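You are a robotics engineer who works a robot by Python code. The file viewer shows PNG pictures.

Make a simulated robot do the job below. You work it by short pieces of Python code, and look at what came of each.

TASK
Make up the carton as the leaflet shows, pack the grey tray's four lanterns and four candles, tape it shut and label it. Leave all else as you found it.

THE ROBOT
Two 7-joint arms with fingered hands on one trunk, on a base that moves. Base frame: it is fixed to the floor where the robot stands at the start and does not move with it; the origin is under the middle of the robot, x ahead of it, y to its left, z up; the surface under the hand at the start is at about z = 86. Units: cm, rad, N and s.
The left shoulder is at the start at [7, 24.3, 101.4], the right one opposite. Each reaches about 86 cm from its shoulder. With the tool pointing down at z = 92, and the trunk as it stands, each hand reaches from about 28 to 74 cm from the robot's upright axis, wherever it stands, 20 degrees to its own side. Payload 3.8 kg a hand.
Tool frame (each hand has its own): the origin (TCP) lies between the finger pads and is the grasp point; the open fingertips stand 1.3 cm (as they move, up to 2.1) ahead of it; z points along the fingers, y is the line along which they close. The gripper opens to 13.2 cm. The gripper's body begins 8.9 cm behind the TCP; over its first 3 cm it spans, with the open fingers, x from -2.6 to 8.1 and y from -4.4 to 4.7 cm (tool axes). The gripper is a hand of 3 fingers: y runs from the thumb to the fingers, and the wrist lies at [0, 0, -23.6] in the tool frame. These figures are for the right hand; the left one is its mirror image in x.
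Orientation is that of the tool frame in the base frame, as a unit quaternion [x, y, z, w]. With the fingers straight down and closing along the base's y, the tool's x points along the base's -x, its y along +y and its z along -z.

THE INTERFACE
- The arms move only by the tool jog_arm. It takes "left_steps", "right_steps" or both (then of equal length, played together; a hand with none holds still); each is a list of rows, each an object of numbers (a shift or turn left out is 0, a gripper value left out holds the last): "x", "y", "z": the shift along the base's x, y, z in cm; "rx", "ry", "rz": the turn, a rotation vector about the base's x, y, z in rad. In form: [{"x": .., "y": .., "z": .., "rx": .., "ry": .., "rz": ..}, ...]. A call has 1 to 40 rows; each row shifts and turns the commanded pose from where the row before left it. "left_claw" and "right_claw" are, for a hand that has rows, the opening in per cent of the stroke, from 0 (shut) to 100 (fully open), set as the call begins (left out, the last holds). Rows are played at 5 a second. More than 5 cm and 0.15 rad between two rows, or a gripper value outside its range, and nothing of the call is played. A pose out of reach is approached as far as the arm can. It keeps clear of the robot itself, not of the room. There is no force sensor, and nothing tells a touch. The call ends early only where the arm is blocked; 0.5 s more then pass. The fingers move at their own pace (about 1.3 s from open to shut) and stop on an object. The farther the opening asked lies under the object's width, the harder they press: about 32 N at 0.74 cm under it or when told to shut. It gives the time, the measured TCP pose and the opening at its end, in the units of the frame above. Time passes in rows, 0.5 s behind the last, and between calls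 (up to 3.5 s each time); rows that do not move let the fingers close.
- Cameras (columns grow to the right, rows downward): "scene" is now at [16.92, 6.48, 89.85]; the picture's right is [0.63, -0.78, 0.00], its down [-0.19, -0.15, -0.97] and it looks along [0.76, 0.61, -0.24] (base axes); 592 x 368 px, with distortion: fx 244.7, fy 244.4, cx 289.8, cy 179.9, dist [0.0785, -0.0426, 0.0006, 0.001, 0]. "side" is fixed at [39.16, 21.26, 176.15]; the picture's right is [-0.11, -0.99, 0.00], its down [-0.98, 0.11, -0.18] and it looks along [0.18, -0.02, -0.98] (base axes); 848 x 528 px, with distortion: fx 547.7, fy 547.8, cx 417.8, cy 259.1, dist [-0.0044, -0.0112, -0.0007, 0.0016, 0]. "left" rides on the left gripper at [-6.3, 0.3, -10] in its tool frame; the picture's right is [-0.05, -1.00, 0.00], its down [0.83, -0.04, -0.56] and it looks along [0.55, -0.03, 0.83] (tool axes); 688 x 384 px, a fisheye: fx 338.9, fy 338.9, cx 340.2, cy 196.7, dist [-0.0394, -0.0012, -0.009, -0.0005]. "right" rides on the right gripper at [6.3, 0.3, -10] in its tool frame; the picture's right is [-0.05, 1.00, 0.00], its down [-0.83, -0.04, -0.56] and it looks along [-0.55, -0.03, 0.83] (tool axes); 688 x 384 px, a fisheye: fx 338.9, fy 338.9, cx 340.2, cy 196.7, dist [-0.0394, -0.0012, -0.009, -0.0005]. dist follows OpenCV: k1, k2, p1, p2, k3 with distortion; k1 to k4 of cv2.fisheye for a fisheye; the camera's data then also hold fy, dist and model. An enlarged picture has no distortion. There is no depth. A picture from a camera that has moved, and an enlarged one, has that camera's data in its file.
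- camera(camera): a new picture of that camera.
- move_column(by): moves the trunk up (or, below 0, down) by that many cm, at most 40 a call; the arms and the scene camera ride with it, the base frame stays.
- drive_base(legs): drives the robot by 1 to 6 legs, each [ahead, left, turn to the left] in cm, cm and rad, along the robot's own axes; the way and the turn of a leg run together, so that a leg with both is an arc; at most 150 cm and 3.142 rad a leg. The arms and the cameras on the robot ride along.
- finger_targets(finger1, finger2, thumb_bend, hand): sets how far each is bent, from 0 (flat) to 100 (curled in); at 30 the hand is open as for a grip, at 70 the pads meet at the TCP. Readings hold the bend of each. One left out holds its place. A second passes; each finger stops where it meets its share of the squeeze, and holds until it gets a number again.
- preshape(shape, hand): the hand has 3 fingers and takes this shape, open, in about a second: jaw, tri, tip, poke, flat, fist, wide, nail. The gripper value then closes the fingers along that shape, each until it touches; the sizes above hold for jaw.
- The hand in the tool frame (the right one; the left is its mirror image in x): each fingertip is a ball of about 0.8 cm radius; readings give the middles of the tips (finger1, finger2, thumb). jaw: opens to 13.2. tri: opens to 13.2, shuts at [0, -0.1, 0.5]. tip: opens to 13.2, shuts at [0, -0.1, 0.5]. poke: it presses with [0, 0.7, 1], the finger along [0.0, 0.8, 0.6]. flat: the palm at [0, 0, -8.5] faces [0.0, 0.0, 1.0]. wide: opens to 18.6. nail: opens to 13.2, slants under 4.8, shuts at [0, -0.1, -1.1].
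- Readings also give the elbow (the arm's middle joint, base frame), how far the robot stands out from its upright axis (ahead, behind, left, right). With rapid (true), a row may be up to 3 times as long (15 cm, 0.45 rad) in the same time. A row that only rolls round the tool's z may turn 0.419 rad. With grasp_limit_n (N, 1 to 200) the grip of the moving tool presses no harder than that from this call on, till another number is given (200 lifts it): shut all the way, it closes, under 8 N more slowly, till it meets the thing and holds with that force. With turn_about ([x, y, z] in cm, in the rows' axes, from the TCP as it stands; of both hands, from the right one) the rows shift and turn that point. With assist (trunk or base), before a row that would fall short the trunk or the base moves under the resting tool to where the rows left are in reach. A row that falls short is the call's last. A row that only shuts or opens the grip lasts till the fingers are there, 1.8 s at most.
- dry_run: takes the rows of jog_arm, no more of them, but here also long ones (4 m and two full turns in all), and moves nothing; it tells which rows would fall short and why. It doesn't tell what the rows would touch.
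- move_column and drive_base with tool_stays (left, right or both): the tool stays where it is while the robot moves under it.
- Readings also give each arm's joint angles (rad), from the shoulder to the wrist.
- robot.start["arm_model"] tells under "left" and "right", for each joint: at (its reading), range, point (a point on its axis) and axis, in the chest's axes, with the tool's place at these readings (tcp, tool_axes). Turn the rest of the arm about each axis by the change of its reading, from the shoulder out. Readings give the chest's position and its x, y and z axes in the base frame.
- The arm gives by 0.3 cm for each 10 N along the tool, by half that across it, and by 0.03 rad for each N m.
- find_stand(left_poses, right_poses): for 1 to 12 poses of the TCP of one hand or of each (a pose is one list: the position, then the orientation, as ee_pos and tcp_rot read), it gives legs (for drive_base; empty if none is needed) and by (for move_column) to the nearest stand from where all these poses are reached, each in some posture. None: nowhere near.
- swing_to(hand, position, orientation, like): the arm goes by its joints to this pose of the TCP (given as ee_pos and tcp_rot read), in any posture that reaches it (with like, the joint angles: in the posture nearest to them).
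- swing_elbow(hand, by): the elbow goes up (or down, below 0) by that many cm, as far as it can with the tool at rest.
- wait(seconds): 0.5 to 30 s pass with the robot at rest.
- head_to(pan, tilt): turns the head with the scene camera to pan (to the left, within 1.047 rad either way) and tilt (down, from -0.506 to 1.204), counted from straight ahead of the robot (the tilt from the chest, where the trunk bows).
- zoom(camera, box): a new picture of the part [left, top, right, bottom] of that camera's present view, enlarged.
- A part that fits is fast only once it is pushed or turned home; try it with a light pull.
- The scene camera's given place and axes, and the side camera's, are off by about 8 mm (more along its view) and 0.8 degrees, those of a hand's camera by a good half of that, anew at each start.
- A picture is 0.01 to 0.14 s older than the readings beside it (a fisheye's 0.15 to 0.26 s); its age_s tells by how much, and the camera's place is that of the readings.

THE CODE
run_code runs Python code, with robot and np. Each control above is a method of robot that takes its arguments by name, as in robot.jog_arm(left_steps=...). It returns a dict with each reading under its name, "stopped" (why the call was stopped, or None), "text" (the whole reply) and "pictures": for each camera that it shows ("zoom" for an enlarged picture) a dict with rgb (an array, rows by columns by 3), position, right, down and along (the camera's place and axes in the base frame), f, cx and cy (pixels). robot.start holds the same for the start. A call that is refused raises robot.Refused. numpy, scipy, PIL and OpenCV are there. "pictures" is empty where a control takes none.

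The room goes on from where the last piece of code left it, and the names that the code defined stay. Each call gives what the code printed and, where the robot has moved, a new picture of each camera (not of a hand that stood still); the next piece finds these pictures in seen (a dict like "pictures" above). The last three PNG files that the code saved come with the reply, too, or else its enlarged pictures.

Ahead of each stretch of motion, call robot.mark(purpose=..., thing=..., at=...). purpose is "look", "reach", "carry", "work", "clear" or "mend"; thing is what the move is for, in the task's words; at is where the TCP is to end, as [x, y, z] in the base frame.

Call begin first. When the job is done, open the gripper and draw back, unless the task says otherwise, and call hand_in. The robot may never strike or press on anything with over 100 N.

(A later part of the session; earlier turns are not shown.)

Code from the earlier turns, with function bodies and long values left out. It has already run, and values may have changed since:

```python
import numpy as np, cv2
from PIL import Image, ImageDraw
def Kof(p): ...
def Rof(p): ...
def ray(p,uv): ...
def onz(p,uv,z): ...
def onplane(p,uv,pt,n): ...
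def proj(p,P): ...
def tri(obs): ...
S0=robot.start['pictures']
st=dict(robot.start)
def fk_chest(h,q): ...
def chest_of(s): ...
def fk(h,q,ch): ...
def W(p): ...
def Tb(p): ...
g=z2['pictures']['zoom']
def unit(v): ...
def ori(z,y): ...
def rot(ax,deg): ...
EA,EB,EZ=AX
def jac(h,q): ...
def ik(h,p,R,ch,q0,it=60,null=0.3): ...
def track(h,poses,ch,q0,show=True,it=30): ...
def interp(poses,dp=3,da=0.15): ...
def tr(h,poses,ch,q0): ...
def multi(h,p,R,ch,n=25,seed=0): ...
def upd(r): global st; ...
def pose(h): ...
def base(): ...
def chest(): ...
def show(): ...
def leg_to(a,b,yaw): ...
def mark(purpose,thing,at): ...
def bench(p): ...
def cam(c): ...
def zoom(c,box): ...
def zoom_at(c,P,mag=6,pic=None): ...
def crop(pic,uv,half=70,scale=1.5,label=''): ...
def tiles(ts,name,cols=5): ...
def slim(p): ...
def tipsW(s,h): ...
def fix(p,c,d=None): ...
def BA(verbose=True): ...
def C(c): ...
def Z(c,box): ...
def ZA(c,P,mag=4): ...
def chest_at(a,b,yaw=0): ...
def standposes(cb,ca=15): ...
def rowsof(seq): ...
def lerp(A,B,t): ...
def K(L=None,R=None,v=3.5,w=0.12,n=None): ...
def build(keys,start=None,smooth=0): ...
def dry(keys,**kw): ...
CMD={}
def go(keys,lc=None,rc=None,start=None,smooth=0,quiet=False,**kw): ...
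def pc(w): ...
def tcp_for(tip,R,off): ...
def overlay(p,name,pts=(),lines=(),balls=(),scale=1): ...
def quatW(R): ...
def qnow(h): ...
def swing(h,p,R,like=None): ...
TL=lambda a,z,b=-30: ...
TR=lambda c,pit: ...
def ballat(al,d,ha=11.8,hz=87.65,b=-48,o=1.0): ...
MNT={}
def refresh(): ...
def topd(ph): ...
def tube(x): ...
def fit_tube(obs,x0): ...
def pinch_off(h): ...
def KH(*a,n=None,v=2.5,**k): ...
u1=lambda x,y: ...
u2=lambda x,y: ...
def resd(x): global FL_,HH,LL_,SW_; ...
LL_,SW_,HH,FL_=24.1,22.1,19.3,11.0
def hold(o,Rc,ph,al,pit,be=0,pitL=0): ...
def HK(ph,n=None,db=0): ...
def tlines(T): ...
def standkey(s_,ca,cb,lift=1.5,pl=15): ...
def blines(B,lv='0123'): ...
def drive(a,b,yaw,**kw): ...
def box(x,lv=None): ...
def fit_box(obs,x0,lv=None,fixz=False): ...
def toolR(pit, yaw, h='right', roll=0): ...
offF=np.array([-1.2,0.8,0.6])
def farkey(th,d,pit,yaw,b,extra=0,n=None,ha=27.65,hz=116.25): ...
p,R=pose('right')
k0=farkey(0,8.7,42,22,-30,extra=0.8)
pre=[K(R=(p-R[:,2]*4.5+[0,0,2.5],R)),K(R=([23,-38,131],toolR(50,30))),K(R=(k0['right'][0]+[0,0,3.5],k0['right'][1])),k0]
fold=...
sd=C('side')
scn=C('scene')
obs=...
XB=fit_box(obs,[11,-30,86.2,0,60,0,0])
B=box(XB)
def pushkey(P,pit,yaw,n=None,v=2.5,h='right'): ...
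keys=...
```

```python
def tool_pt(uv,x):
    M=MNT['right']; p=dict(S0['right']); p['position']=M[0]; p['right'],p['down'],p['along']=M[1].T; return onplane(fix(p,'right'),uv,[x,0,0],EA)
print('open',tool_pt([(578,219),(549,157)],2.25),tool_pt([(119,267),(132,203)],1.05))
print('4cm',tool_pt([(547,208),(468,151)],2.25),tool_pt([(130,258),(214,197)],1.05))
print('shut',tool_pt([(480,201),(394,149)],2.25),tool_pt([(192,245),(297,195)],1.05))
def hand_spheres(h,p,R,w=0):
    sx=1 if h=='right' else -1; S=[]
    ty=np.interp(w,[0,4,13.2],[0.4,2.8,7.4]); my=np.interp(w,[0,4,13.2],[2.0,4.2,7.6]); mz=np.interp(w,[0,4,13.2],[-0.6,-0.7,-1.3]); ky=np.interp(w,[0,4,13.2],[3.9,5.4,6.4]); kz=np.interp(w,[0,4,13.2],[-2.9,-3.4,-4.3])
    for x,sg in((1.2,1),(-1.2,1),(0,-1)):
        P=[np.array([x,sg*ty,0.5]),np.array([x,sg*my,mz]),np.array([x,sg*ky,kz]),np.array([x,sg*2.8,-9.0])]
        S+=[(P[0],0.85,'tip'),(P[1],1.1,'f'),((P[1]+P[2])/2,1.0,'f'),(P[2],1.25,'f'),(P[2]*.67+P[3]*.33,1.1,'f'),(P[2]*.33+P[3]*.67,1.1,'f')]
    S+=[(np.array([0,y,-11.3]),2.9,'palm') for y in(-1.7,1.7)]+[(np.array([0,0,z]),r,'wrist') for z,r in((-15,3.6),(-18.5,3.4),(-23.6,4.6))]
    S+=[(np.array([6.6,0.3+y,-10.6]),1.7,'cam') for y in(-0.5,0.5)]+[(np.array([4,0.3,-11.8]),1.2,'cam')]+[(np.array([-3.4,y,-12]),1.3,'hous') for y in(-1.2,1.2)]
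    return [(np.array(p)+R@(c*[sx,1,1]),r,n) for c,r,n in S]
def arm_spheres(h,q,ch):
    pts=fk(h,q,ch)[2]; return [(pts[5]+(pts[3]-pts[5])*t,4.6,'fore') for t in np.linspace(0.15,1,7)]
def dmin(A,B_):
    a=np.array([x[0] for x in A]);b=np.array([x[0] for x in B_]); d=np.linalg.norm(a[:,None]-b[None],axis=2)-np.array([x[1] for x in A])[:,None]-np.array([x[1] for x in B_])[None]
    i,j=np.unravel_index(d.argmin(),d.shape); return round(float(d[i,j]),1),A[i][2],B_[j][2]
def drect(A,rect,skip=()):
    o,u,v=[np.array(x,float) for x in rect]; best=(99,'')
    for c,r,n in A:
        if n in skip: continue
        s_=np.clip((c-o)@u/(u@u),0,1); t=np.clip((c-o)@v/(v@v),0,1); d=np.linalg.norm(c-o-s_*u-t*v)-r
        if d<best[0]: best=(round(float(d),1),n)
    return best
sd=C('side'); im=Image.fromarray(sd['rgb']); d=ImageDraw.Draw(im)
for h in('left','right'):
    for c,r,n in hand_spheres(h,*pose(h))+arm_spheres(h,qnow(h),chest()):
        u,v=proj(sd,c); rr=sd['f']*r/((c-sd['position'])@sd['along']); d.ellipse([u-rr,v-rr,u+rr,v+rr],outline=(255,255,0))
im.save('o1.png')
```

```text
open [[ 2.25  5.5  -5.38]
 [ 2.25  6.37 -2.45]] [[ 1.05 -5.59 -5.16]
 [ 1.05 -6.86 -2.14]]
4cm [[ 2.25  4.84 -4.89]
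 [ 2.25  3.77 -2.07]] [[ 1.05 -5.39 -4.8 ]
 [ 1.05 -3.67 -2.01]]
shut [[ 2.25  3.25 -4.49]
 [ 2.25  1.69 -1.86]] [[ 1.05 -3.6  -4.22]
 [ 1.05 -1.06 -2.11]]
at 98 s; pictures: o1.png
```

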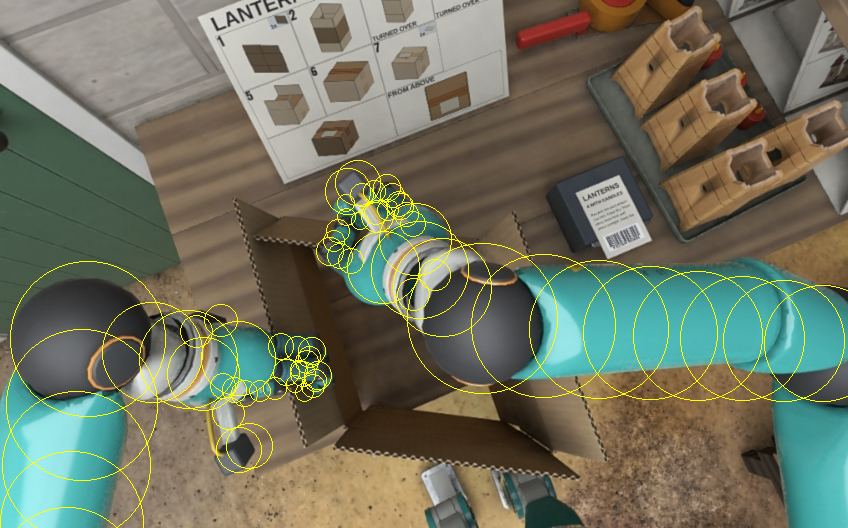

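```python
def hand_spheres(h,p,R,w=0):
    sx=1 if h=='right' else -1; S=[]; I=lambda v:np.interp(w,[0,4,13.2],v)
    ty,my,mz,ky,kz=I([0.2,2.8,7.4]),I([1.6,3.75,6.6]),I([-1.95,-2.05,-2.3]),I([3.5,5.1,5.6]),I([-4.4,-4.85,-5.3]); tz=I([0.2,0.5,0.5])
    for x,sg in((1.2,1),(-1.2,1),(0,-1)):
        P=[np.array([x,sg*ty,tz]),np.array([x,sg*my,mz]),np.array([x,sg*ky,kz]),np.array([x,sg*2.8,-9.5])]
        S+=[(P[0],0.85,'tip'),((P[0]+P[1])/2,0.85,'f'),(P[1],1.1,'f'),((P[1]+P[2])/2,1.0,'f'),(P[2],1.25,'f'),(P[2]*.67+P[3]*.33,1.1,'f'),(P[2]*.33+P[3]*.67,1.1,'f')]
    S+=[(np.array([0,y,-11.5]),2.9,'palm') for y in(-1.7,1.7)]+[(np.array([0,0,z]),r,'wrist') for z,r in((-15,3.4),(-18.5,2.8),(-23.6,3.9))]
    S+=[(np.array([6.8,0.3+y,-10.6]),1.6,'cam') for y in(-0.5,0.5)]+[(np.array([4,0.3,-11.8]),1.2,'cam')]+[(np.array([-3.3,y,-12]),1.2,'hous') for y in(-1.2,1.2)]
    return [(np.array(p)+R@(c*[sx,1,1]),r,n) for c,r,n in S]
def arm_spheres(h,q,ch):
    pts=fk(h,q,ch)[2]; return [(pts[5]+(pts[3]-pts[5])*t,3.8,'fore') for t in np.linspace(0.15,1,7)]
def palmR(pit,yaw,roll=0): return rot(EZ,yaw)@rot(EB,pit)@rot(EA,roll)@ori(EA,EZ)
def tipk(P,R,off=(0,0.15,0.25)): return (tcp_for(P,R,off),R)
rec=[K(R=tipk([24,-31,130.5],toolR(50,22))),K(R=tipk([8,-35,132],palmR(52,35,55)),v=4),K(R=tipk([-7.5,-34,130.5],palmR(48,40)),v=4),K(R=tipk([-7.5,-32.5,124.6],palmR(45,38))),K(R=tipk([-4,-32,124.6],palmR(45,35)),v=2),K(R=tipk([2.5,-32,124.6],palmR(45,30)),v=1.5)]
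dry(rec); qR1=tr('right',[pose('right')]+[k['right'] for k in rec],chest(),qnow('right'))
def flaprects(B,th=None):
    out={}
    for n,(a,b) in dict(near=('NL','NR'),far=('FL','FR'),left=('NL','FL'),right=('NR','FR')).items():
        out[n]=(B[a+'2'],B[b+'2']-B[a+'2'],np.array([0,0,FL_]))
    return out
FRs=flaprects(B); LS=hand_spheres('left',*pose('left'))+arm_spheres('left',qnow('left'),chest())
for P_,R_ in build(rec,smooth=1)['right'][::2]:
    A=hand_spheres('right',P_,R_); print(P_,{n:drect(A,r) for n,r in FRs.items()},dmin(A,LS))
```

```text
27 rows: every row is in reach
right fingertips at the last pose, as now bent (base frame): [[33.7, 19.2, 124.1], [35.5, 17.5, 124.1], [34.6, 18.4, 124.5]]
r [ 23.79 -30.92 130.69] q [ 2.11  0.62 -1.13  1.14  1.48 -1.43  2.23] maxerr 0.0 minmarg 0.57 elbow [ -4.85 -59.34 135.93]
r [  7.75 -35.03 132.14] q [ 2.18  1.   -1.09  1.76  1.78 -1.45  1.74] maxerr 0.0 minmarg 0.56 elbow [ -9.96 -70.22 138.95]
r [ -7.71 -34.18 130.59] q [ 2.25  1.09 -0.89  2.21  1.89 -1.43  1.16] maxerr 0.0 minmarg 0.30 elbow [-13.02 -72.51 140.77]
r [ -7.72 -32.67 124.67] q [ 2.21  1.04 -0.96  2.4   1.69 -1.36  1.39] maxerr 0.0 minmarg 0.11 elbow [-11.33 -71.25 139.88]
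r [ -4.23 -32.16 124.67] q [ 2.19  1.01 -1.03  2.33  1.62 -1.36  1.36] maxerr 0.0 minmarg 0.15 elbow [-10.51 -70.64 139.34]
r [  2.26 -32.14 124.67] q [ 2.16  0.99 -1.13  2.18  1.53 -1.35  1.29] maxerr 0.0 minmarg 0.23 elbow [ -9.46 -70.12 138.37]
[ 22.56 -29.66 124.76] {'near': (12.7, 'hous'), 'far': (-0.8, 'f'), 'left': (4.5, 'f'), 'right': (6.4, 'f')} (6.9, 'f', 'f')
[ 23.07 -30.91 130.  ] {'near': (16.4, 'hous'), 'far': (0.8, 'tip'), 'left': (7.8, 'f'), 'right': (7.7, 'f')} (8.9, 'f', 'palm')
[ 19.21 -32.09 131.11] {'near': (14.6, 'f'), 'far': (3.1, 'tip'), 'left': (9.8, 'f'), 'right': (7.1, 'f')} (9.2, 'f', 'palm')
[ 14.63 -33.27 131.52] {'near': (11.6, 'f'), 'far': (6.0, 'tip'), 'left': (11.1, 'tip'), 'right': (6.7, 'f')} (11.2, 'f', 'f')
[ 10.04 -34.44 131.94] {'near': (9.1, 'f'), 'far': (9.1, 'tip'), 'left': (12.5, 'tip'), 'right': (6.1, 'tip')} (11.9, 'tip', 'f')
[  6.03 -34.93 131.97] {'near': (7.0, 'f'), 'far': (12.0, 'tip'), 'left': (13.1, 'tip'), 'right': (5.6, 'tip')} (12.6, 'tip', 'f')
[  2.59 -34.74 131.62] {'near': (5.1, 'f'), 'far': (14.8, 'tip'), 'left': (12.9, 'tip'), 'right': (5.5, 'tip')} (13.5, 'tip', 'f')
[ -0.84 -34.56 131.28] {'near': (3.7, 'f'), 'far': (17.8, 'tip'), 'left': (13.3, 'tip'), 'right': (5.3, 'f')} (15.2, 'tip', 'f')
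[ -4.28 -34.37 130.93] {'near': (2.7, 'tip'), 'far': (20.9, 'tip'), 'left': (14.6, 'tip'), 'right': (4.8, 'f')} (17.5, 'tip', 'f')
[ -7.29 -34.01 129.89] {'near': (2.5, 'tip'), 'far': (23.6, 'tip'), 'left': (16.1, 'tip'), 'right': (4.9, 'f')} (19.4, 'f', 'cam')
[ -7.29 -32.8  125.41] {'near': (1.7, 'tip'), 'far': (23.9, 'tip'), 'left': (15.0, 'tip'), 'right': (4.8, 'f')} (18.6, 'tip', 'f')
[ -4.34 -32.23 124.67] {'near': (-0.5, 'f'), 'far': (21.4, 'f'), 'left': (12.6, 'tip'), 'right': (3.7, 'f')} (16.0, 'tip', 'f')
[ -1.64 -32.15 124.67] {'near': (-0.7, 'f'), 'far': (18.9, 'tip'), 'left': (10.9, 'tip'), 'right': (2.9, 'f')} (13.8, 'tip', 'f')
[  0.96 -32.15 124.67] {'near': (-0.8, 'f'), 'far': (16.6, 'tip'), 'left': (9.9, 'tip'), 'right': (2.6, 'palm')} (11.9, 'tip', 'f')
at 98 s; pictures: scene, side
```

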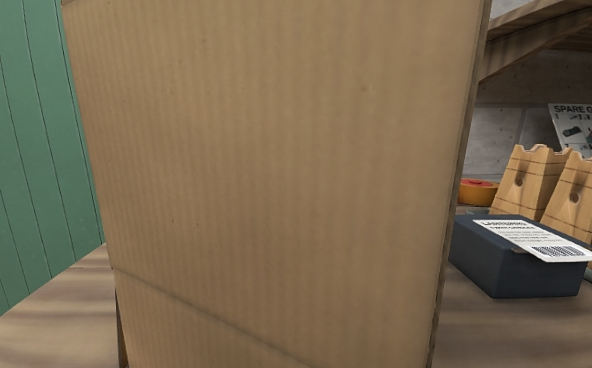

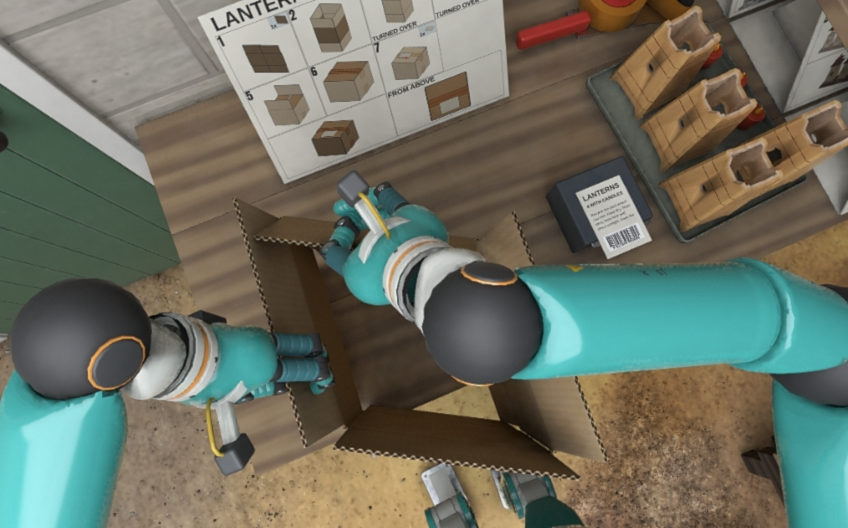

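```python
rec[0]=K(R=tipk([25,-31,131],toolR(50,22)))
mark('mend','carton',rec[2]['right'][0])
go(rec[:3],smooth=1); refresh()
```

```text
right err [-0.17  0.33 -0.64] 0.9 deg
settled left [-0.13  0.22 -0.04]
settled right [0.11 0.03 0.24]
at 102 s; pictures: scene, right, side
```

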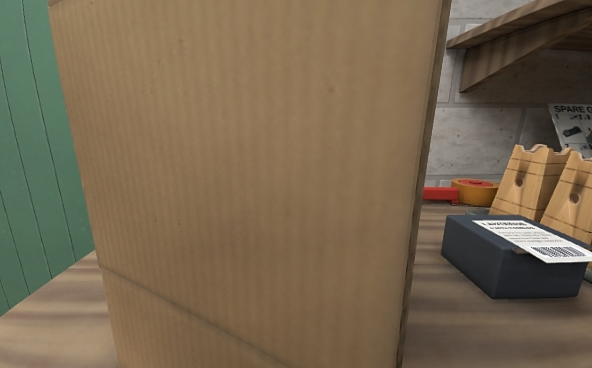

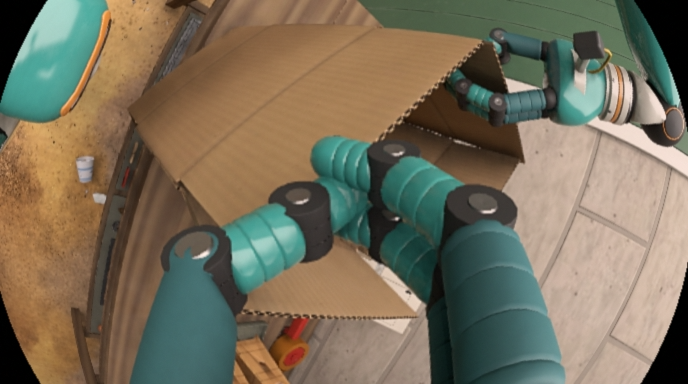

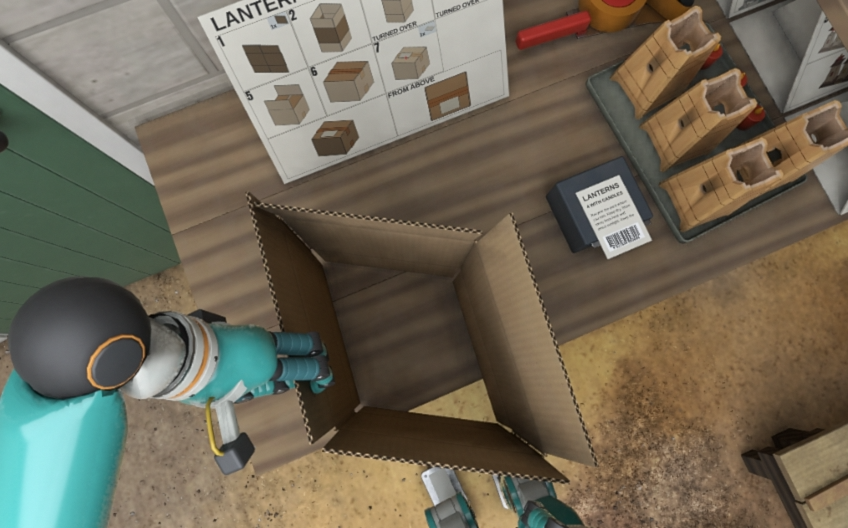

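```python
mark('mend','carton',rec[-1]['right'][0])
go(rec[3:],smooth=1); refresh()
sd=C('side'); scn=C('scene'); B=box([15.9,-31.2,86.2,0,90]); overlay(sd,'o1.png',lines=blines(B)); print(tipsW(st,'right'))
```

```text
right err [ 0.   -0.21 -0.02] 0.6 deg
settled left [-0.23  0.09 -0.06]
settled right [-0.05  0.18  0.18]
[[  1.73 -31.03 124.79]
 [  2.87 -33.14 124.74]
 [  2.42 -31.97 125.13]]
at 104 s; pictures: scene, right, side, o1.png
```

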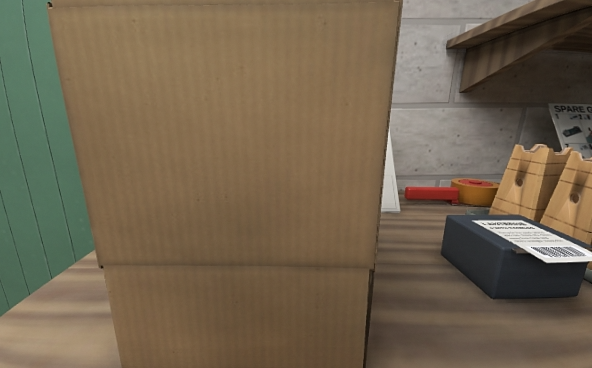

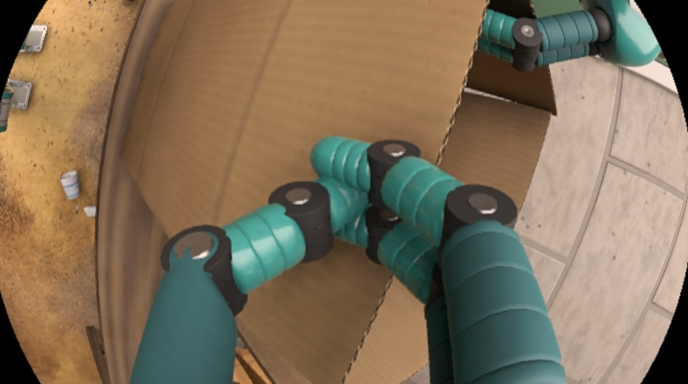

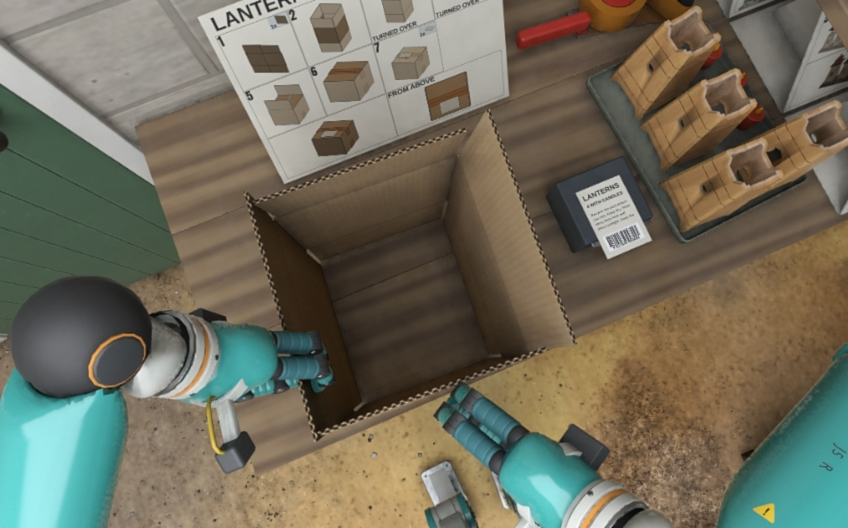

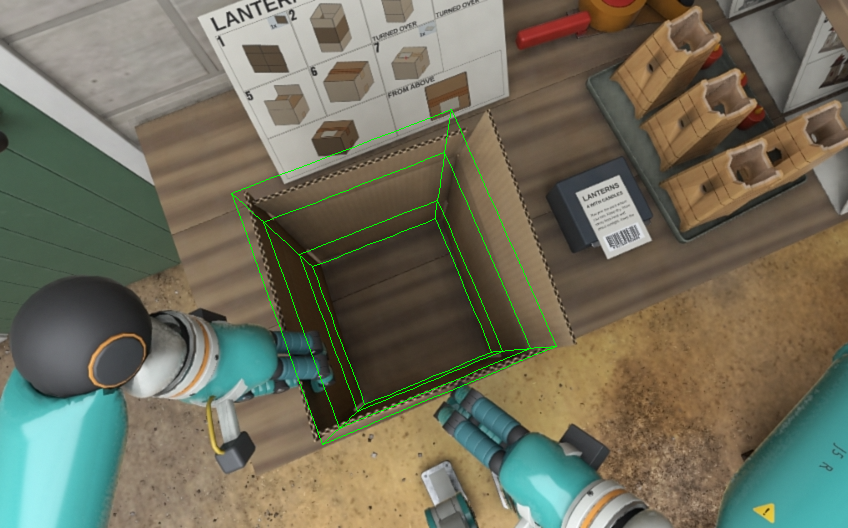

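```python
obs=[(sd,'NL3',(313,440)),(sd,'NR3',(549,349)),(sd,'FR2',(459,154)),(sd,'FL2',(277,219)),(sd,'FL0',(320,264)),(sd,'FR0',(445,220)),(sd,'NR0',(488,353)),(sd,'NL0',(359,403)),(scn,'NL1',(99,267)),(scn,'NR1',(375,268)),(scn,'NL2',(48,4)),(scn,'NR2',(403,1))]
XB=fit_box(obs,[16,-32,86.2,0,90],fixz=True); B=box(XB)
for k in('NL2','FL2','FR2','NR2'): print(k,B[k])
def nearP(th,d,b,ha,hz,o=1.2): t=np.radians(th); return np.array([ha+d*np.sin(t)-o*np.cos(t),b,hz+d*np.cos(t)+o*np.sin(t)])
def farP(th,d,b,ha,hz,pit,extra=0):
    t=np.radians(th); o=1.0+extra+(0.3+(10.9-d)*np.tan(np.radians(90-pit-th)) if th<90-pit else 0); return np.array([ha-d*np.sin(t)+o*np.cos(t),b,hz+d*np.cos(t)+o*np.sin(t)])
offFL=np.array([1.2,0.1,0.25])
def farL(th,d,b,pit,yaw,extra=0,ha=27.9,hz=116.15): R=toolR(pit,yaw,'left'); return (tcp_for(farP(th,d,b,ha,hz,pit,extra),R,offFL),R)
def nearR(th,d,b,pit,yaw,ha=3.8,hz=116.15): return tipk(nearP(th,d,b,ha,hz,1.35),palmR(pit,yaw))
p,R=pose('left'); kL0=farL(5,8.5,-31.8,44,-20,extra=0.9)
hop0=[K(L=(p-R[:,2]*7+[0,-0.5,2.5],R))]
hop=[K(L=([17,-23,133],palmR(62,-5))),K(L=([27,-29,133],toolR(50,-18,'left',roll=30))),K(L=(kL0[0]+[0.3,0,4],kL0[1])),K(L=kL0,v=2)]
tab=[(15,8.5,44,-20,45,30),(30,8.4,47,-22,47,31),(45,8.3,51,-25,50,33),(60,8.1,55,-28,53,35),(75,7.9,59,-32,56,37),(90,7.7,63,-35,60,40),(105,7.5,68,-35,68,40),(120,7.3,72,-35,76,38),(138,7.2,76,-35,84,35)]
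fold=[K(L=farL(t,d,np.interp(t,[0,60],[-31.8,-31.0]),pl,yl),R=nearR(t,d,np.interp(t,[0,60],[-31.6,-31.0]),pr,yr),v=1.5,w=0.1) for t,d,pl,yl,pr,yr in tab]
dry(hop0+hop+fold)
qL1=tr('left',[pose('left')]+[k['left'] for k in hop0+hop+fold[2::3]],chest(),qnow('left')); qR1=tr('right',[pose('right')]+[k['right'] for k in fold[2::3]],chest(),qnow('right'))
FRs=flaprects(B)
for k in fold:
    A=hand_spheres('left',*k['left']); A2=hand_spheres('right',*k['right']); print(dmin(A,A2),drect(A,FRs['left']),drect(A2,FRs['right']),drect(A2,FRs['left']))
```

```text
box [ 15.86 -31.64  86.2   -4.98  93.49] res 0.76
NL2 [  4.14 -19.55 116.5 ]
FL2 [ 28.15 -21.64 116.5 ]
FR2 [ 27.58 -43.73 116.5 ]
NR2 [  3.57 -41.64 116.5 ]
54 rows: every row is in reach
left fingertips at the last pose, as now bent (base frame): [[56.7, 25.8, 112.0], [54.6, 26.5, 111.3], [55.1, 25.1, 112.4]]
right fingertips at the last pose, as now bent (base frame): [[40.4, 21.7, 111.5], [42.2, 20.2, 111.5], [41.5, 21.2, 111.7]]
l [ 11.68 -17.36 130.67] q [ 2.43  0.74 -2.23  0.69  2.86 -2.01 -1.22] maxerr 0.0 minmarg 0.00 elbow [ -9.9   -5.95 142.53]
l [ 17. -23. 133.] q [ 2.3   0.92 -1.39  1.32  1.8  -1.63  0.83] maxerr 0.0 minmarg 0.00 elbow [-10.62  -0.47 141.39]
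l [ 27. -29. 133.] q [ 2.16  0.73 -1.26  1.04  1.6  -1.4   1.57] maxerr 0.0 minmarg 0.42 elbow [ -6.39  -5.41 137.74]
l [ 32.31 -32.12 130.03] q [ 2.05  0.6  -1.16  0.92  1.43 -1.26  2.04] maxerr 0.0 minmarg 0.65 elbow [ -4.03  -8.25 134.04]
l [ 32.01 -32.12 126.03] q [ 1.96  0.64 -1.13  1.07  1.35 -1.23  2.13] maxerr 0.0 minmarg 0.76 elbow [ -3.24  -6.19 131.58]
l [ 23.4  -31.62 123.68] q [ 1.92  0.8  -1.11  1.44  1.45 -1.36  2.24] maxerr 0.0 minmarg 0.65 elbow [ -4.42  -1.22 131.68]
l [ 20.93 -31.63 117.92] q [ 1.91  0.78 -1.19  1.39  1.65 -1.39  2.03] maxerr 0.0 minmarg 0.61 elbow [ -4.    -1.63 130.9 ]
l [ 23.19 -31.72 112.  ] q [ 1.92  0.58 -1.31  1.04  1.74 -1.5   1.84] maxerr 0.0 minmarg 0.51 elbow [ -2.35  -7.72 129.42]
r [  8.48 -31.3  123.07] q [ 2.04  0.91 -1.14  1.95  1.54 -1.33  1.02] maxerr 0.0 minmarg 0.41 elbow [ -6.79 -68.78 135.3 ]
r [ 11.3  -31.16 117.64] q [ 1.97  0.84 -1.21  1.78  1.65 -1.31  0.74] maxerr 0.0 minmarg 0.61 elbow [ -5.03 -67.3  132.94]
r [  9.48 -31.1  111.94] q [ 2.02  0.63 -1.36  1.47  1.89 -1.54  0.68] maxerr 0.0 minmarg 0.47 elbow [ -3.4  -60.26 132.81]
(11.1, 'wrist', 'f') (4.6, 'f') (6.6, 'hous') (10.0, 'tip')
(7.4, 'hous', 'f') (4.5, 'f') (5.0, 'hous') (9.6, 'tip')
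(4.1, 'hous', 'f') (4.5, 'f') (3.7, 'hous') (9.3, 'f')
(2.6, 'palm', 'f') (4.3, 'f') (3.1, 'hous') (8.6, 'cam')
(1.9, 'palm', 'f') (3.8, 'palm') (2.5, 'hous') (8.0, 'cam')
(1.6, 'f', 'f') (3.6, 'palm') (2.6, 'hous') (7.8, 'cam')
(1.6, 'palm', 'f') (4.1, 'palm') (3.6, 'hous') (6.8, 'cam')
(2.4, 'palm', 'f') (4.4, 'palm') (4.7, 'hous') (5.6, 'cam')
(3.7, 'hous', 'palm') (4.7, 'palm') (5.7, 'hous') (4.4, 'cam')
at 106 s; pictures: scene, side
```

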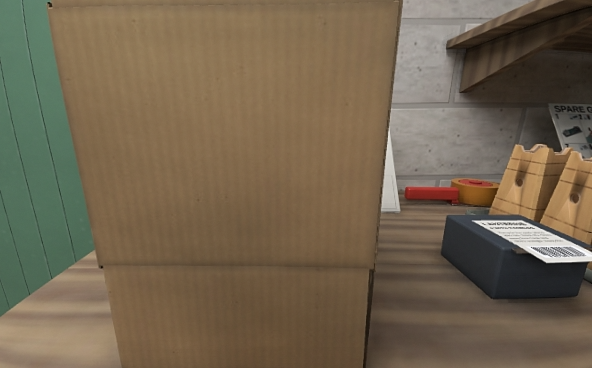

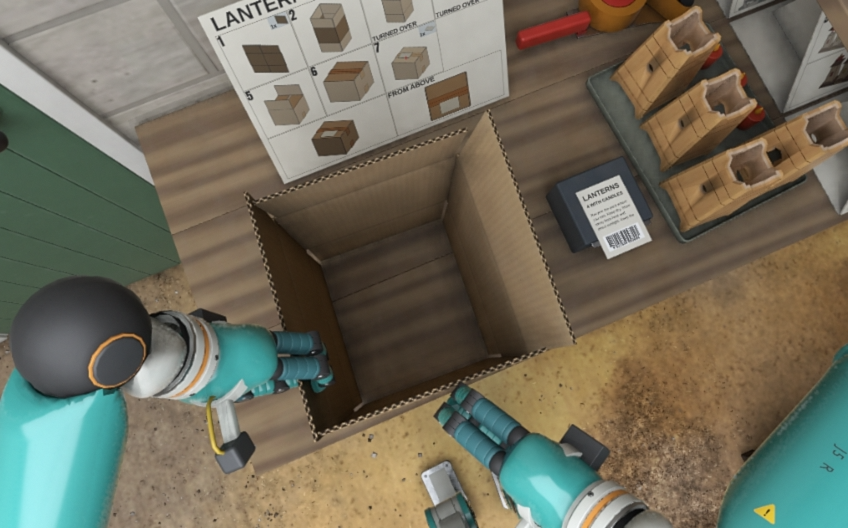

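```python
def nearR(th,d,b,pit,yaw,ha=3.85,hz=116.15): return tipk(nearP(th,d,b,ha,hz,1.1),palmR(pit,yaw),off=(-1.2*np.clip(1-th/90,-0.6,1),0.1,0.25))
p,R=pose('left'); kL0=farL(5,8.5,-32.5,44,-20,extra=0.9)
mark('clear','carton',p-R[:,2]*7+[0,-0.5,2.5])
go([K(L=p+R[:,1]*0.7,n=3),K(L=(p-R[:,2]*7+[0,-0.5,2.5],R),R=nearR(0,8.5,-31.9,45,30))],lc=pc(4.5))
hop=[K(L=([17,-23,133],palmR(62,-5)),R=nearR(0,8.5,-30.7,45,30),w=0.145),K(L=([27,-29,133],toolR(50,-18,'left',roll=30)),w=0.145),K(L=(kL0[0]+[0.3,0,4],kL0[1]),w=0.145),K(L=kL0,v=2)]
mark('reach','carton far short flap',kL0[0])
go(hop,lc=0,smooth=1); refresh(); print(tipsW(st,'left'),tipsW(st,'right'))
```

```text
left err [ 0.04 -0.19  0.15] 0.2 deg
right err [-0.07 -0.11 -0.19] 0.5 deg
left err [0.11 0.15 0.1 ] 0.3 deg
right err [-0.23  0.08  0.02] 0.2 deg
settled right [ 0.25 -0.03  0.14]
[[ 32.89 -33.16 126.65]
 [ 31.29 -32.53 124.99]
 [ 31.97 -32.53 126.  ]] [[  1.48 -28.6  124.87]
 [  2.63 -30.71 124.83]
 [  2.17 -29.54 125.21]]
at 114 s; pictures: scene, right, left, side
```

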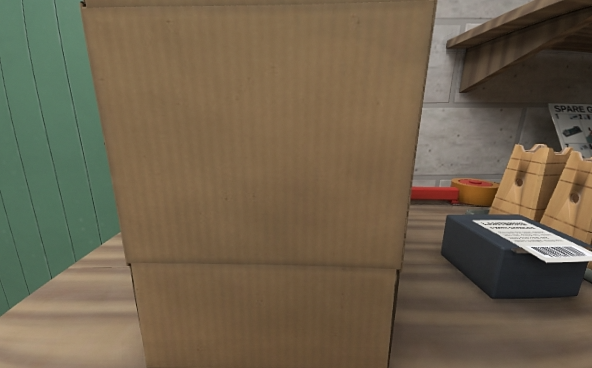

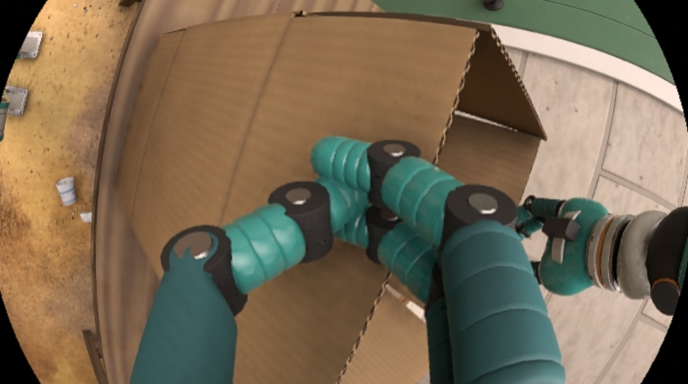

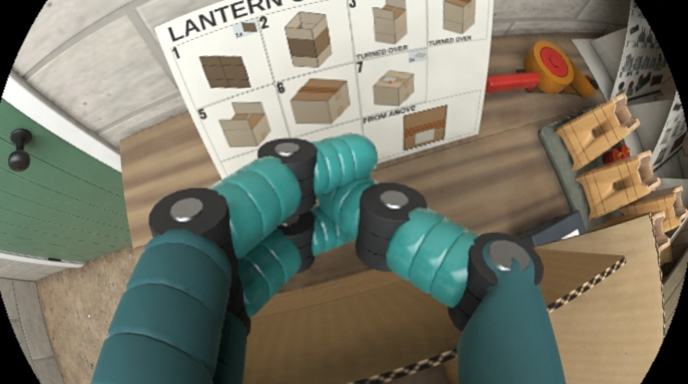

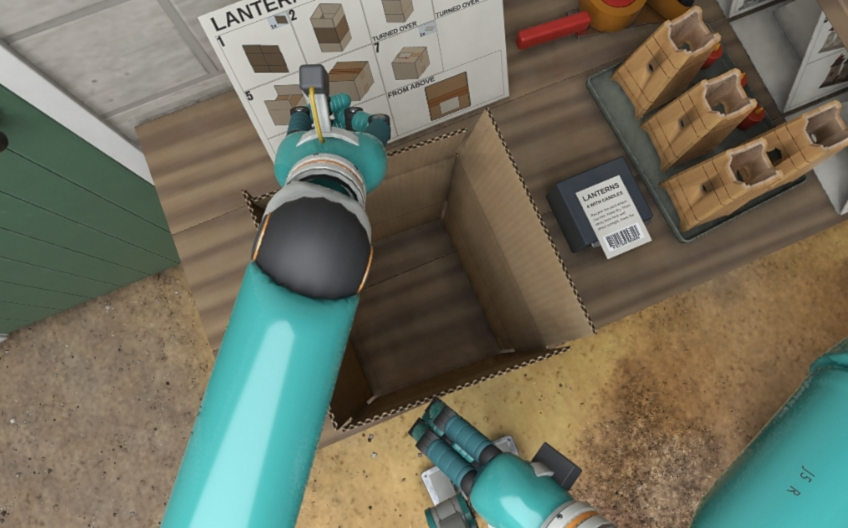

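```python
sd=C('side'); scn=C('scene')
obs=[(sd,'NL3',(336,432)),(sd,'NR3',(572,348)),(sd,'FR2',(459,154)),(sd,'FR0',(445,219)),(sd,'NR0',(501,349)),(sd,'NL0',(373,399)),(scn,'NL1',(127,264)),(scn,'NR1',(402,269)),(scn,'NL2',(81,5)),(sd,'FL3',(244,191))]
XB=fit_box(obs,[16,-32,86.2,0,90],fixz=True); B=box(XB)
for k in('NL2','FL2','FR2','NR2'): print(k,B[k])
GL=Z('left',[490,15,610,135]); GL2=Z('left',[545,45,610,110])
```

```text
box [ 15.81 -32.65  86.2    0.2   87.21] res 0.7
NL2 [  4.26 -21.65 116.5 ]
FL2 [ 28.36 -21.57 116.5 ]
FR2 [ 27.37 -43.64 116.5 ]
NR2 [  3.27 -43.73 116.5 ]
at 116 s; pictures: 359_zoom.png, 360_zoom.png
```

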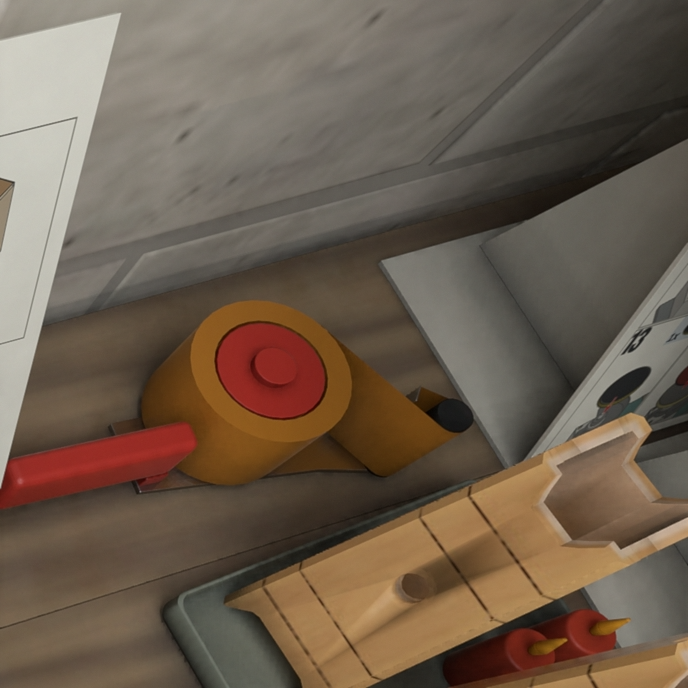

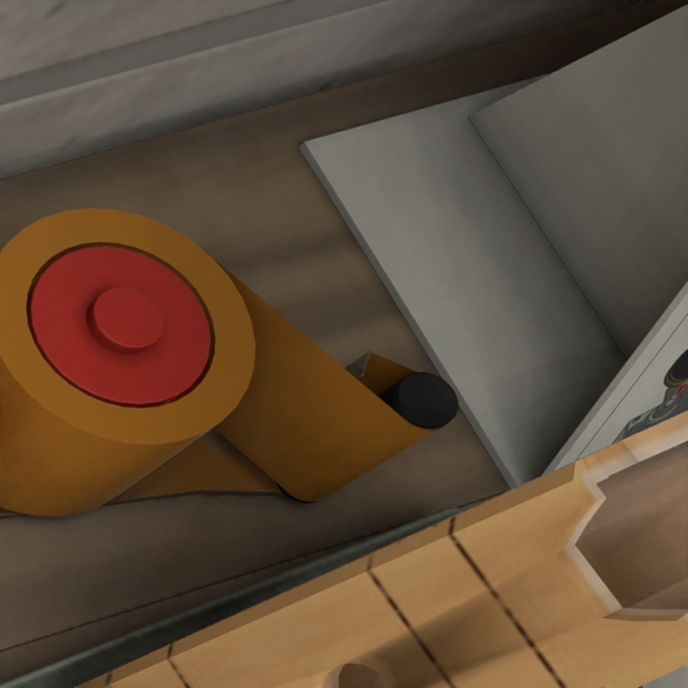

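```python
gs=fix(bench(g),'side')
for n,a,b in(('roller top',(718,52),(428,399)),('tab end',(675,12),(370,352)),('knob',(455,3),(130,316))): print(n,tri([(gs,a),(GL2,b)]))
print('plate corners',tri([(gs,(298,200)),(GL,(138,492))]),tri([(gs,(256,97)),(GL,(110,427))]))
print('handle front',tri([(gs,(340,110)),(GL,(190,433))]))
zt_=91.6
print('roller rim',onz(GL2,[(428,372),(458,400),(430,428),(398,399)],zt_))
print('tape top edge',onz(GL2,[(222,255),(300,323),(412,422)],91.3),'tab',onz(GL2,[(370,352),(415,372)],91.3))
print('roll rim',onz(GL2,[(95,209),(255,345),(140,444),(0,250)],91.3))
print('plate edge',onz(GL2,[(110,498),(198,493),(280,495)],86.3),'tape bottom',onz(GL2,[(310,502),(218,432)],86.5))
print('handle',onz(gs,[(75,172),(335,97),(345,130),(88,205)],90.6))
Gz=Z('left',[575,62,605,92])
```

```text
roller top (array([ 45.77, -96.05,  92.31]), [0.35, 0.35])
tab end (array([ 48.49, -95.54,  91.84]), [0.36, 0.36])
knob (array([ 52.4 , -86.25,  92.33]), [0.29, 0.29])
plate corners (array([ 48.78, -78.53,  86.84]), [0.32, 0.32]) (array([ 54.24, -78.98,  86.76]), [0.46, 0.46])
handle front (array([ 50.22, -80.03,  90.83]), [0.35, 0.35])
roller rim [[ 46.73 -97.41  91.6 ]
 [ 45.27 -97.93  91.6 ]
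 [ 44.5  -96.17  91.6 ]
 [ 46.01 -95.59  91.6 ]]
tape top edge [[ 54.07 -92.37  91.3 ]
 [ 50.33 -93.91  91.3 ]
 [ 45.04 -96.03  91.3 ]] tab [[ 48.33 -96.02  91.3 ]
 [ 47.   -97.33  91.3 ]]
roll rim [[ 57.51 -88.32  91.3 ]
 [ 49.96 -91.62  91.3 ]
 [ 47.31 -84.96  91.3 ]
 [ 56.86 -83.62  91.3 ]]
plate edge [[ 47.29 -88.33  86.3 ]
 [ 46.39 -92.18  86.3 ]
 [ 45.26 -95.62  86.3 ]] tape bottom [[ 44.52 -96.47  86.5 ]
 [ 48.71 -94.23  86.5 ]]
handle [[ 52.38 -67.92  90.6 ]
 [ 51.4  -80.38  90.6 ]
 [ 49.73 -80.09  90.6 ]
 [ 50.67 -67.79  90.6 ]]
at 118 s; pictures: 361_zoom.png
```

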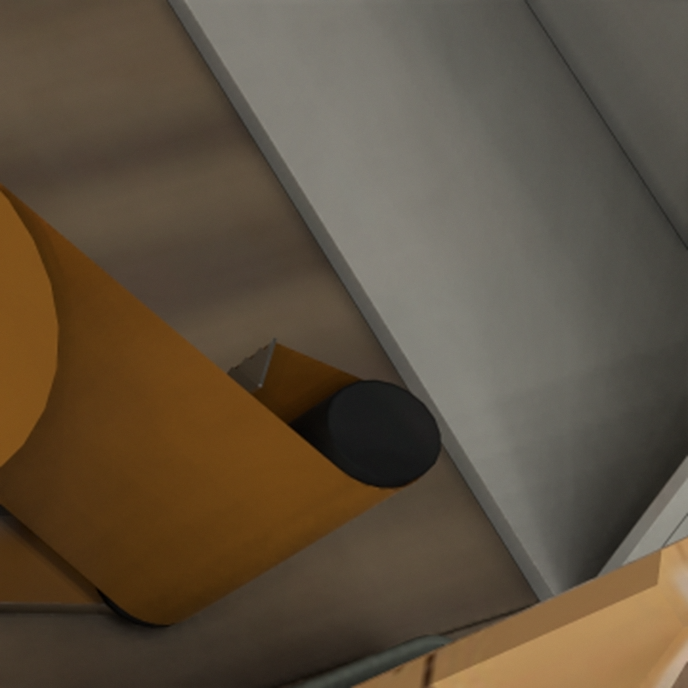

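```python
BC=-32.6
tab=[(15,8.5,44,-20,45,30),(30,8.4,47,-22,46,31),(45,8.3,52,-25,48,33),(60,8.1,57,-28,50,35),(75,7.9,62,-32,53,37),(90,7.7,66,-35,57,40),(105,7.5,70,-35,66,40),(120,7.3,73,-35,75,38),(138,7.2,76,-35,84,35)]
fold=[K(L=farL(t,d,BC,pl,yl),R=nearR(t,d,BC,pr,yr,ha=3.75),v=1.3,w=0.1) for t,d,pl,yl,pr,yr in tab]
mark('work','carton short flaps',fold[3]['right'][0])
go([K(R=nearR(-2,8.5,BC,45,30,ha=3.75),n=2),K(L=farL(6,8.5,BC,44,-20),R=nearR(3,8.5,BC,45,30,ha=3.75),n=2)]+fold[:4],smooth=1); refresh(); print(tipsW(st,'left'),tipsW(st,'right'))
```

```text
left err [ 0.23 -0.09  0.18] 0.8 deg
right err [-0.08  0.17  0.06] 0.4 deg
settled left [-0.01  0.05  0.16]
[[ 23.21 -33.9  122.66]
 [ 21.55 -32.87 121.29]
 [ 22.28 -33.09 122.25]] [[  9.14 -31.1  121.37]
 [ 10.05 -33.34 121.17]
 [  9.93 -32.08 121.75]]
at 121 s; pictures: scene, right, left, side
```

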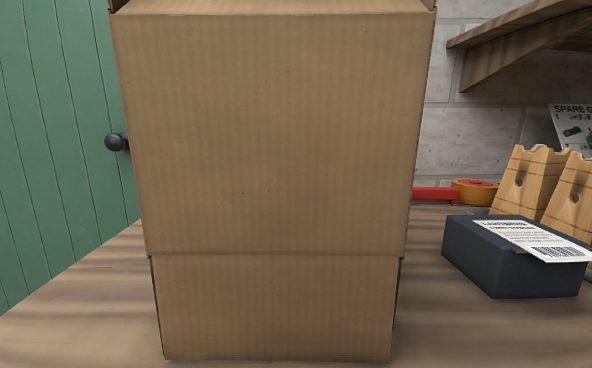

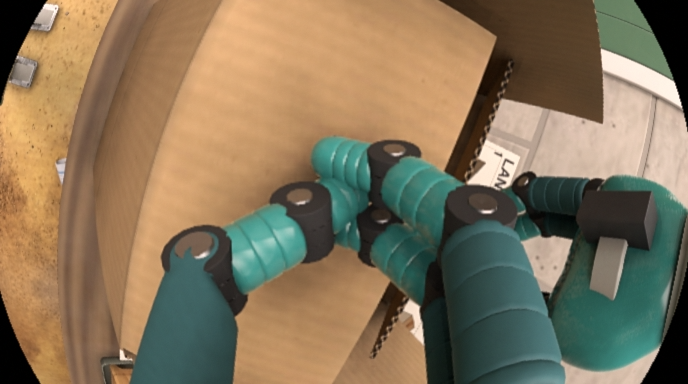

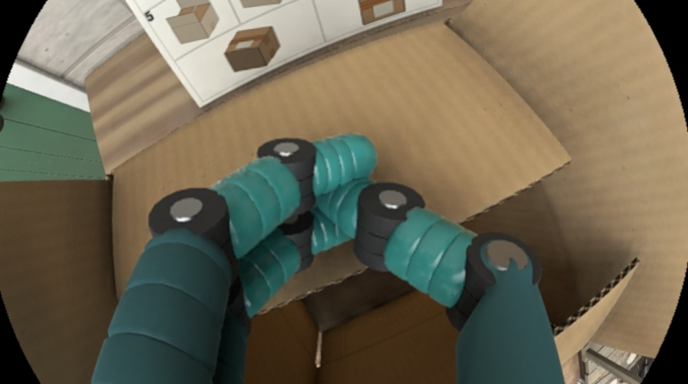

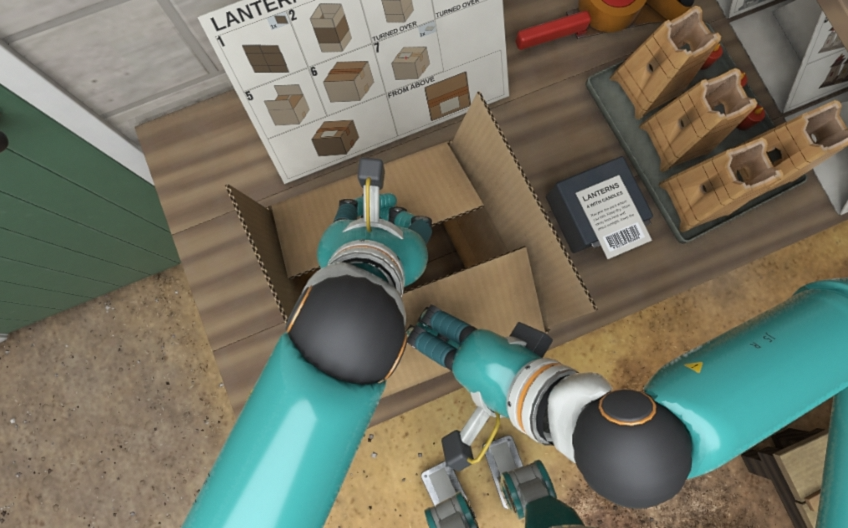

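```python
sd=C('side'); scn=C('scene')
obs=[(sd,'FR2',(450,141)),(sd,'FL2',(270,208)),(sd,'NR2',(548,330)),(scn,'NL1',(148,256)),(scn,'NR1',(404,257)),(scn,'NL2',(109,12)),(scn,'NR2',(436,10)),(scn,'NL0',(163,360)),(scn,'NR0',(391,362))]
XB=fit_box(obs,[17,-32,86.2,0,90,0,0],fixz=True); B=box(XB)
for k in('NL2','FL2','FR2','NR2','NL0'): print(k,B[k])
lp=C('left'); print('far flap corner',tri([(sd,(483,206)),(lp,(571,160))]),'near flap corner',tri([(sd,(527,248)),(lp,(637,259))]))
overlay(sd,'o1.png',lines=blines(B,'02'))
```

```text
box [ 17.32 -33.08  86.2    3.63  85.6    0.04  -0.28] res 0.42
NL2 [  5.3  -22.82 116.45]
FL2 [ 29.35 -21.29 116.57]
FR2 [ 29.05 -43.39 116.55]
NR2 [  5.   -44.92 116.43]
NL0 [  5.44 -22.8   86.15]
far flap corner (array([ 19.24, -42.55, 121.92]), [0.04, 0.04]) near flap corner (array([ 13.33, -44.57, 123.05]), [0.12, 0.12])
at 124 s; pictures: o1.png
```

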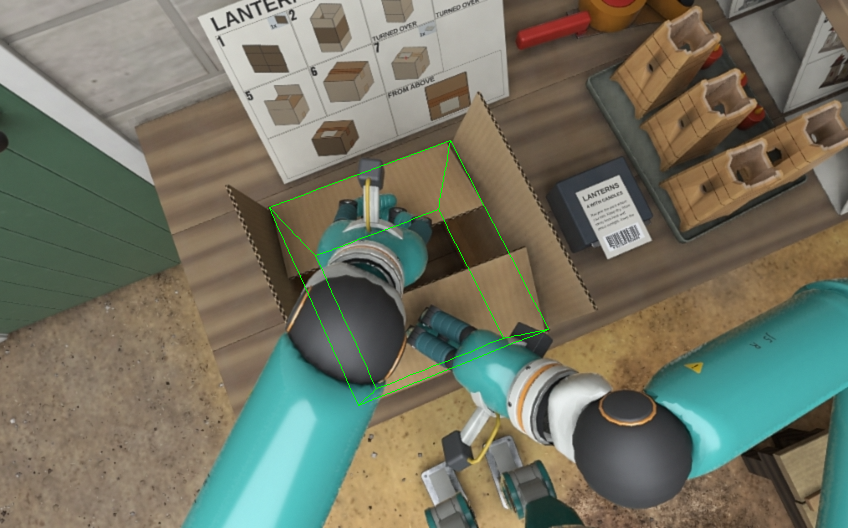

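```python
def mk(t,d,pl,yl,pr,yr,**k): return K(L=farL(t,d,np.interp(t,[60,90],[-32.7,-33.1]),pl,yl,ha=29.2),R=nearR(t,d,np.interp(t,[60,90],[-32.6,-32.3]),pr,yr,ha=5.15),v=1.2,w=0.1,**k)
fold=[mk(*x) for x in [(72,7.9,62,-32,53,37),(90,7.7,66,-35,57,40),(105,7.5,70,-35,66,40),(120,7.3,73,-35,75,38),(138,7.2,76,-35,84,35)]]
dry(fold)
mark('work','carton short flaps',fold[2]['right'][0])
go(fold[:3],smooth=1); refresh(); print(tipsW(st,'left'),tipsW(st,'right'))
```

```text
12 rows: every row is in reach
left fingertips at the last pose, as now bent (base frame): [[57.6, 21.9, 111.5], [55.4, 22.7, 111.0], [56.5, 22.5, 111.6]]
right fingertips at the last pose, as now bent (base frame): [[42.5, 20.4, 111.3], [44.0, 18.5, 111.4], [43.6, 19.9, 111.6]]
left err [-0.17 -0.21 -0.25] 0.5 deg
right err [-0.15 -0.2  -0.11] 0.5 deg
settled left [ 0.08 -0.17  0.07]
[[ 23.29 -35.02 115.89]
 [ 21.19 -33.88 115.12]
 [ 22.41 -34.05 115.63]] [[ 12.07 -31.61 115.17]
 [ 13.34 -33.68 115.01]
 [ 12.88 -32.49 115.34]]
at 128 s; pictures: scene, right, left, side
```

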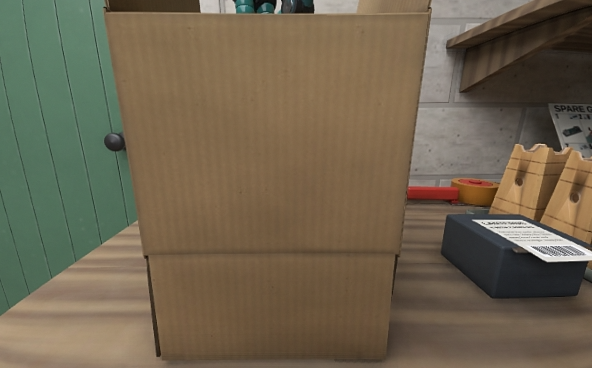

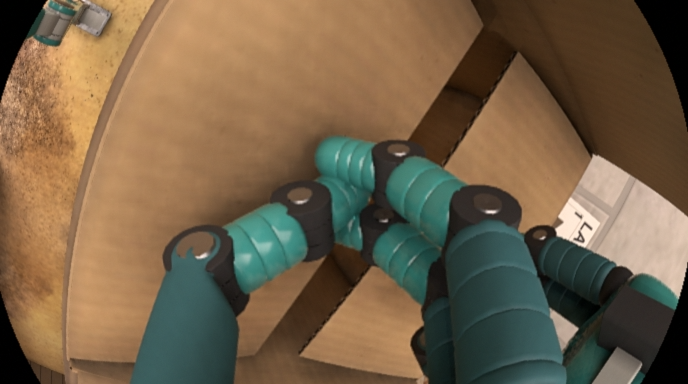

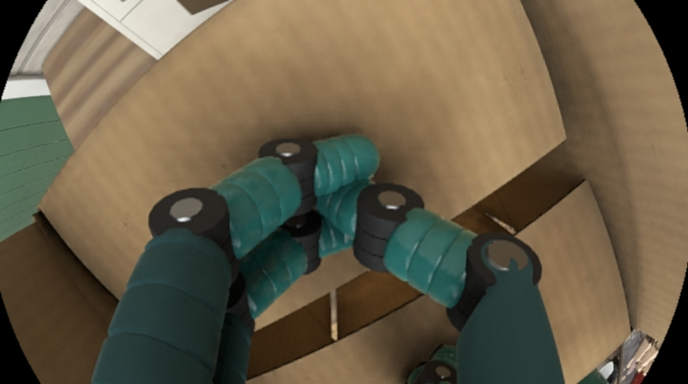

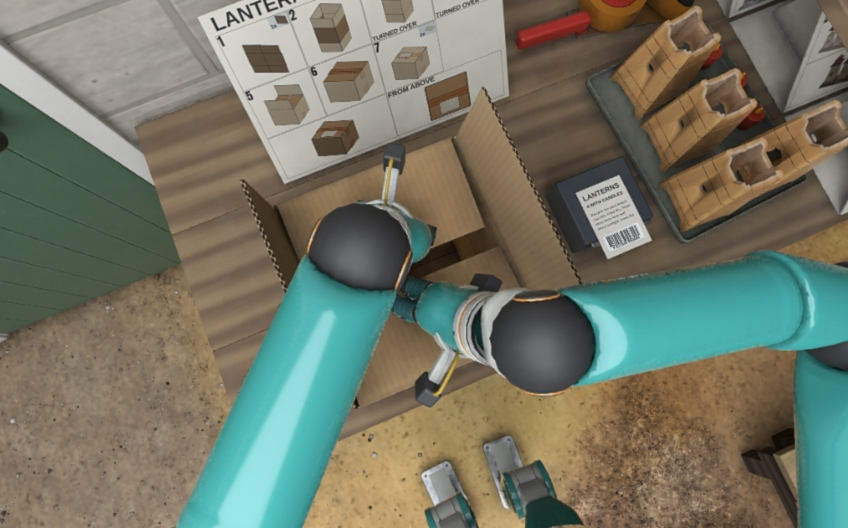

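```python
def err(h): return pose(h)[0]-CMD[h][0]
mark('work','carton short flaps',fold[4]['right'][0])
go([fold[3]],start=CMD.copy()); print(st['left_fingertips'],st['right_fingertips'])
if max(err('left')[2],err('right')[2])<0.6:
    go([fold[4]],start=CMD.copy()); print(st['left_fingertips'],st['right_fingertips'])
refresh(); print(tipsW(st,'left'),tipsW(st,'right'))
```

```text
left err [-0.14 -0.22 -0.41] 0.3 deg
right err [ 0.01 -0.15 -0.2 ] 0.6 deg
[[-1.2, -0.28, 0.22], [1.25, -0.47, 0.11], [0.05, 0.1, -0.01]] [[1.22, 0.46, 0.4], [-1.17, -0.01, 0.24], [-0.01, 0.32, 0.12]]
left err [-0.06 -0.02 -0.29] 0.4 deg
right err [ 0.09 -0.17 -0.38] 0.3 deg
[[-1.21, -0.51, 0.04], [1.25, -0.47, 0.11], [0.05, 0.1, -0.01]] [[1.22, 0.46, 0.4], [-1.17, -0.01, 0.24], [-0.01, 0.32, 0.12]]
settled left [-0.24  0.05 -0.08]
settled right [-0.1   0.09  0.23]
[[ 24.87 -34.88 111.88]
 [ 22.95 -33.49 111.23]
 [ 24.21 -33.67 111.63]] [[ 10.74 -31.69 111.27]
 [ 11.72 -33.93 111.38]
 [ 11.31 -32.8  111.53]]
at 129 s; pictures: scene, right, left, side
```

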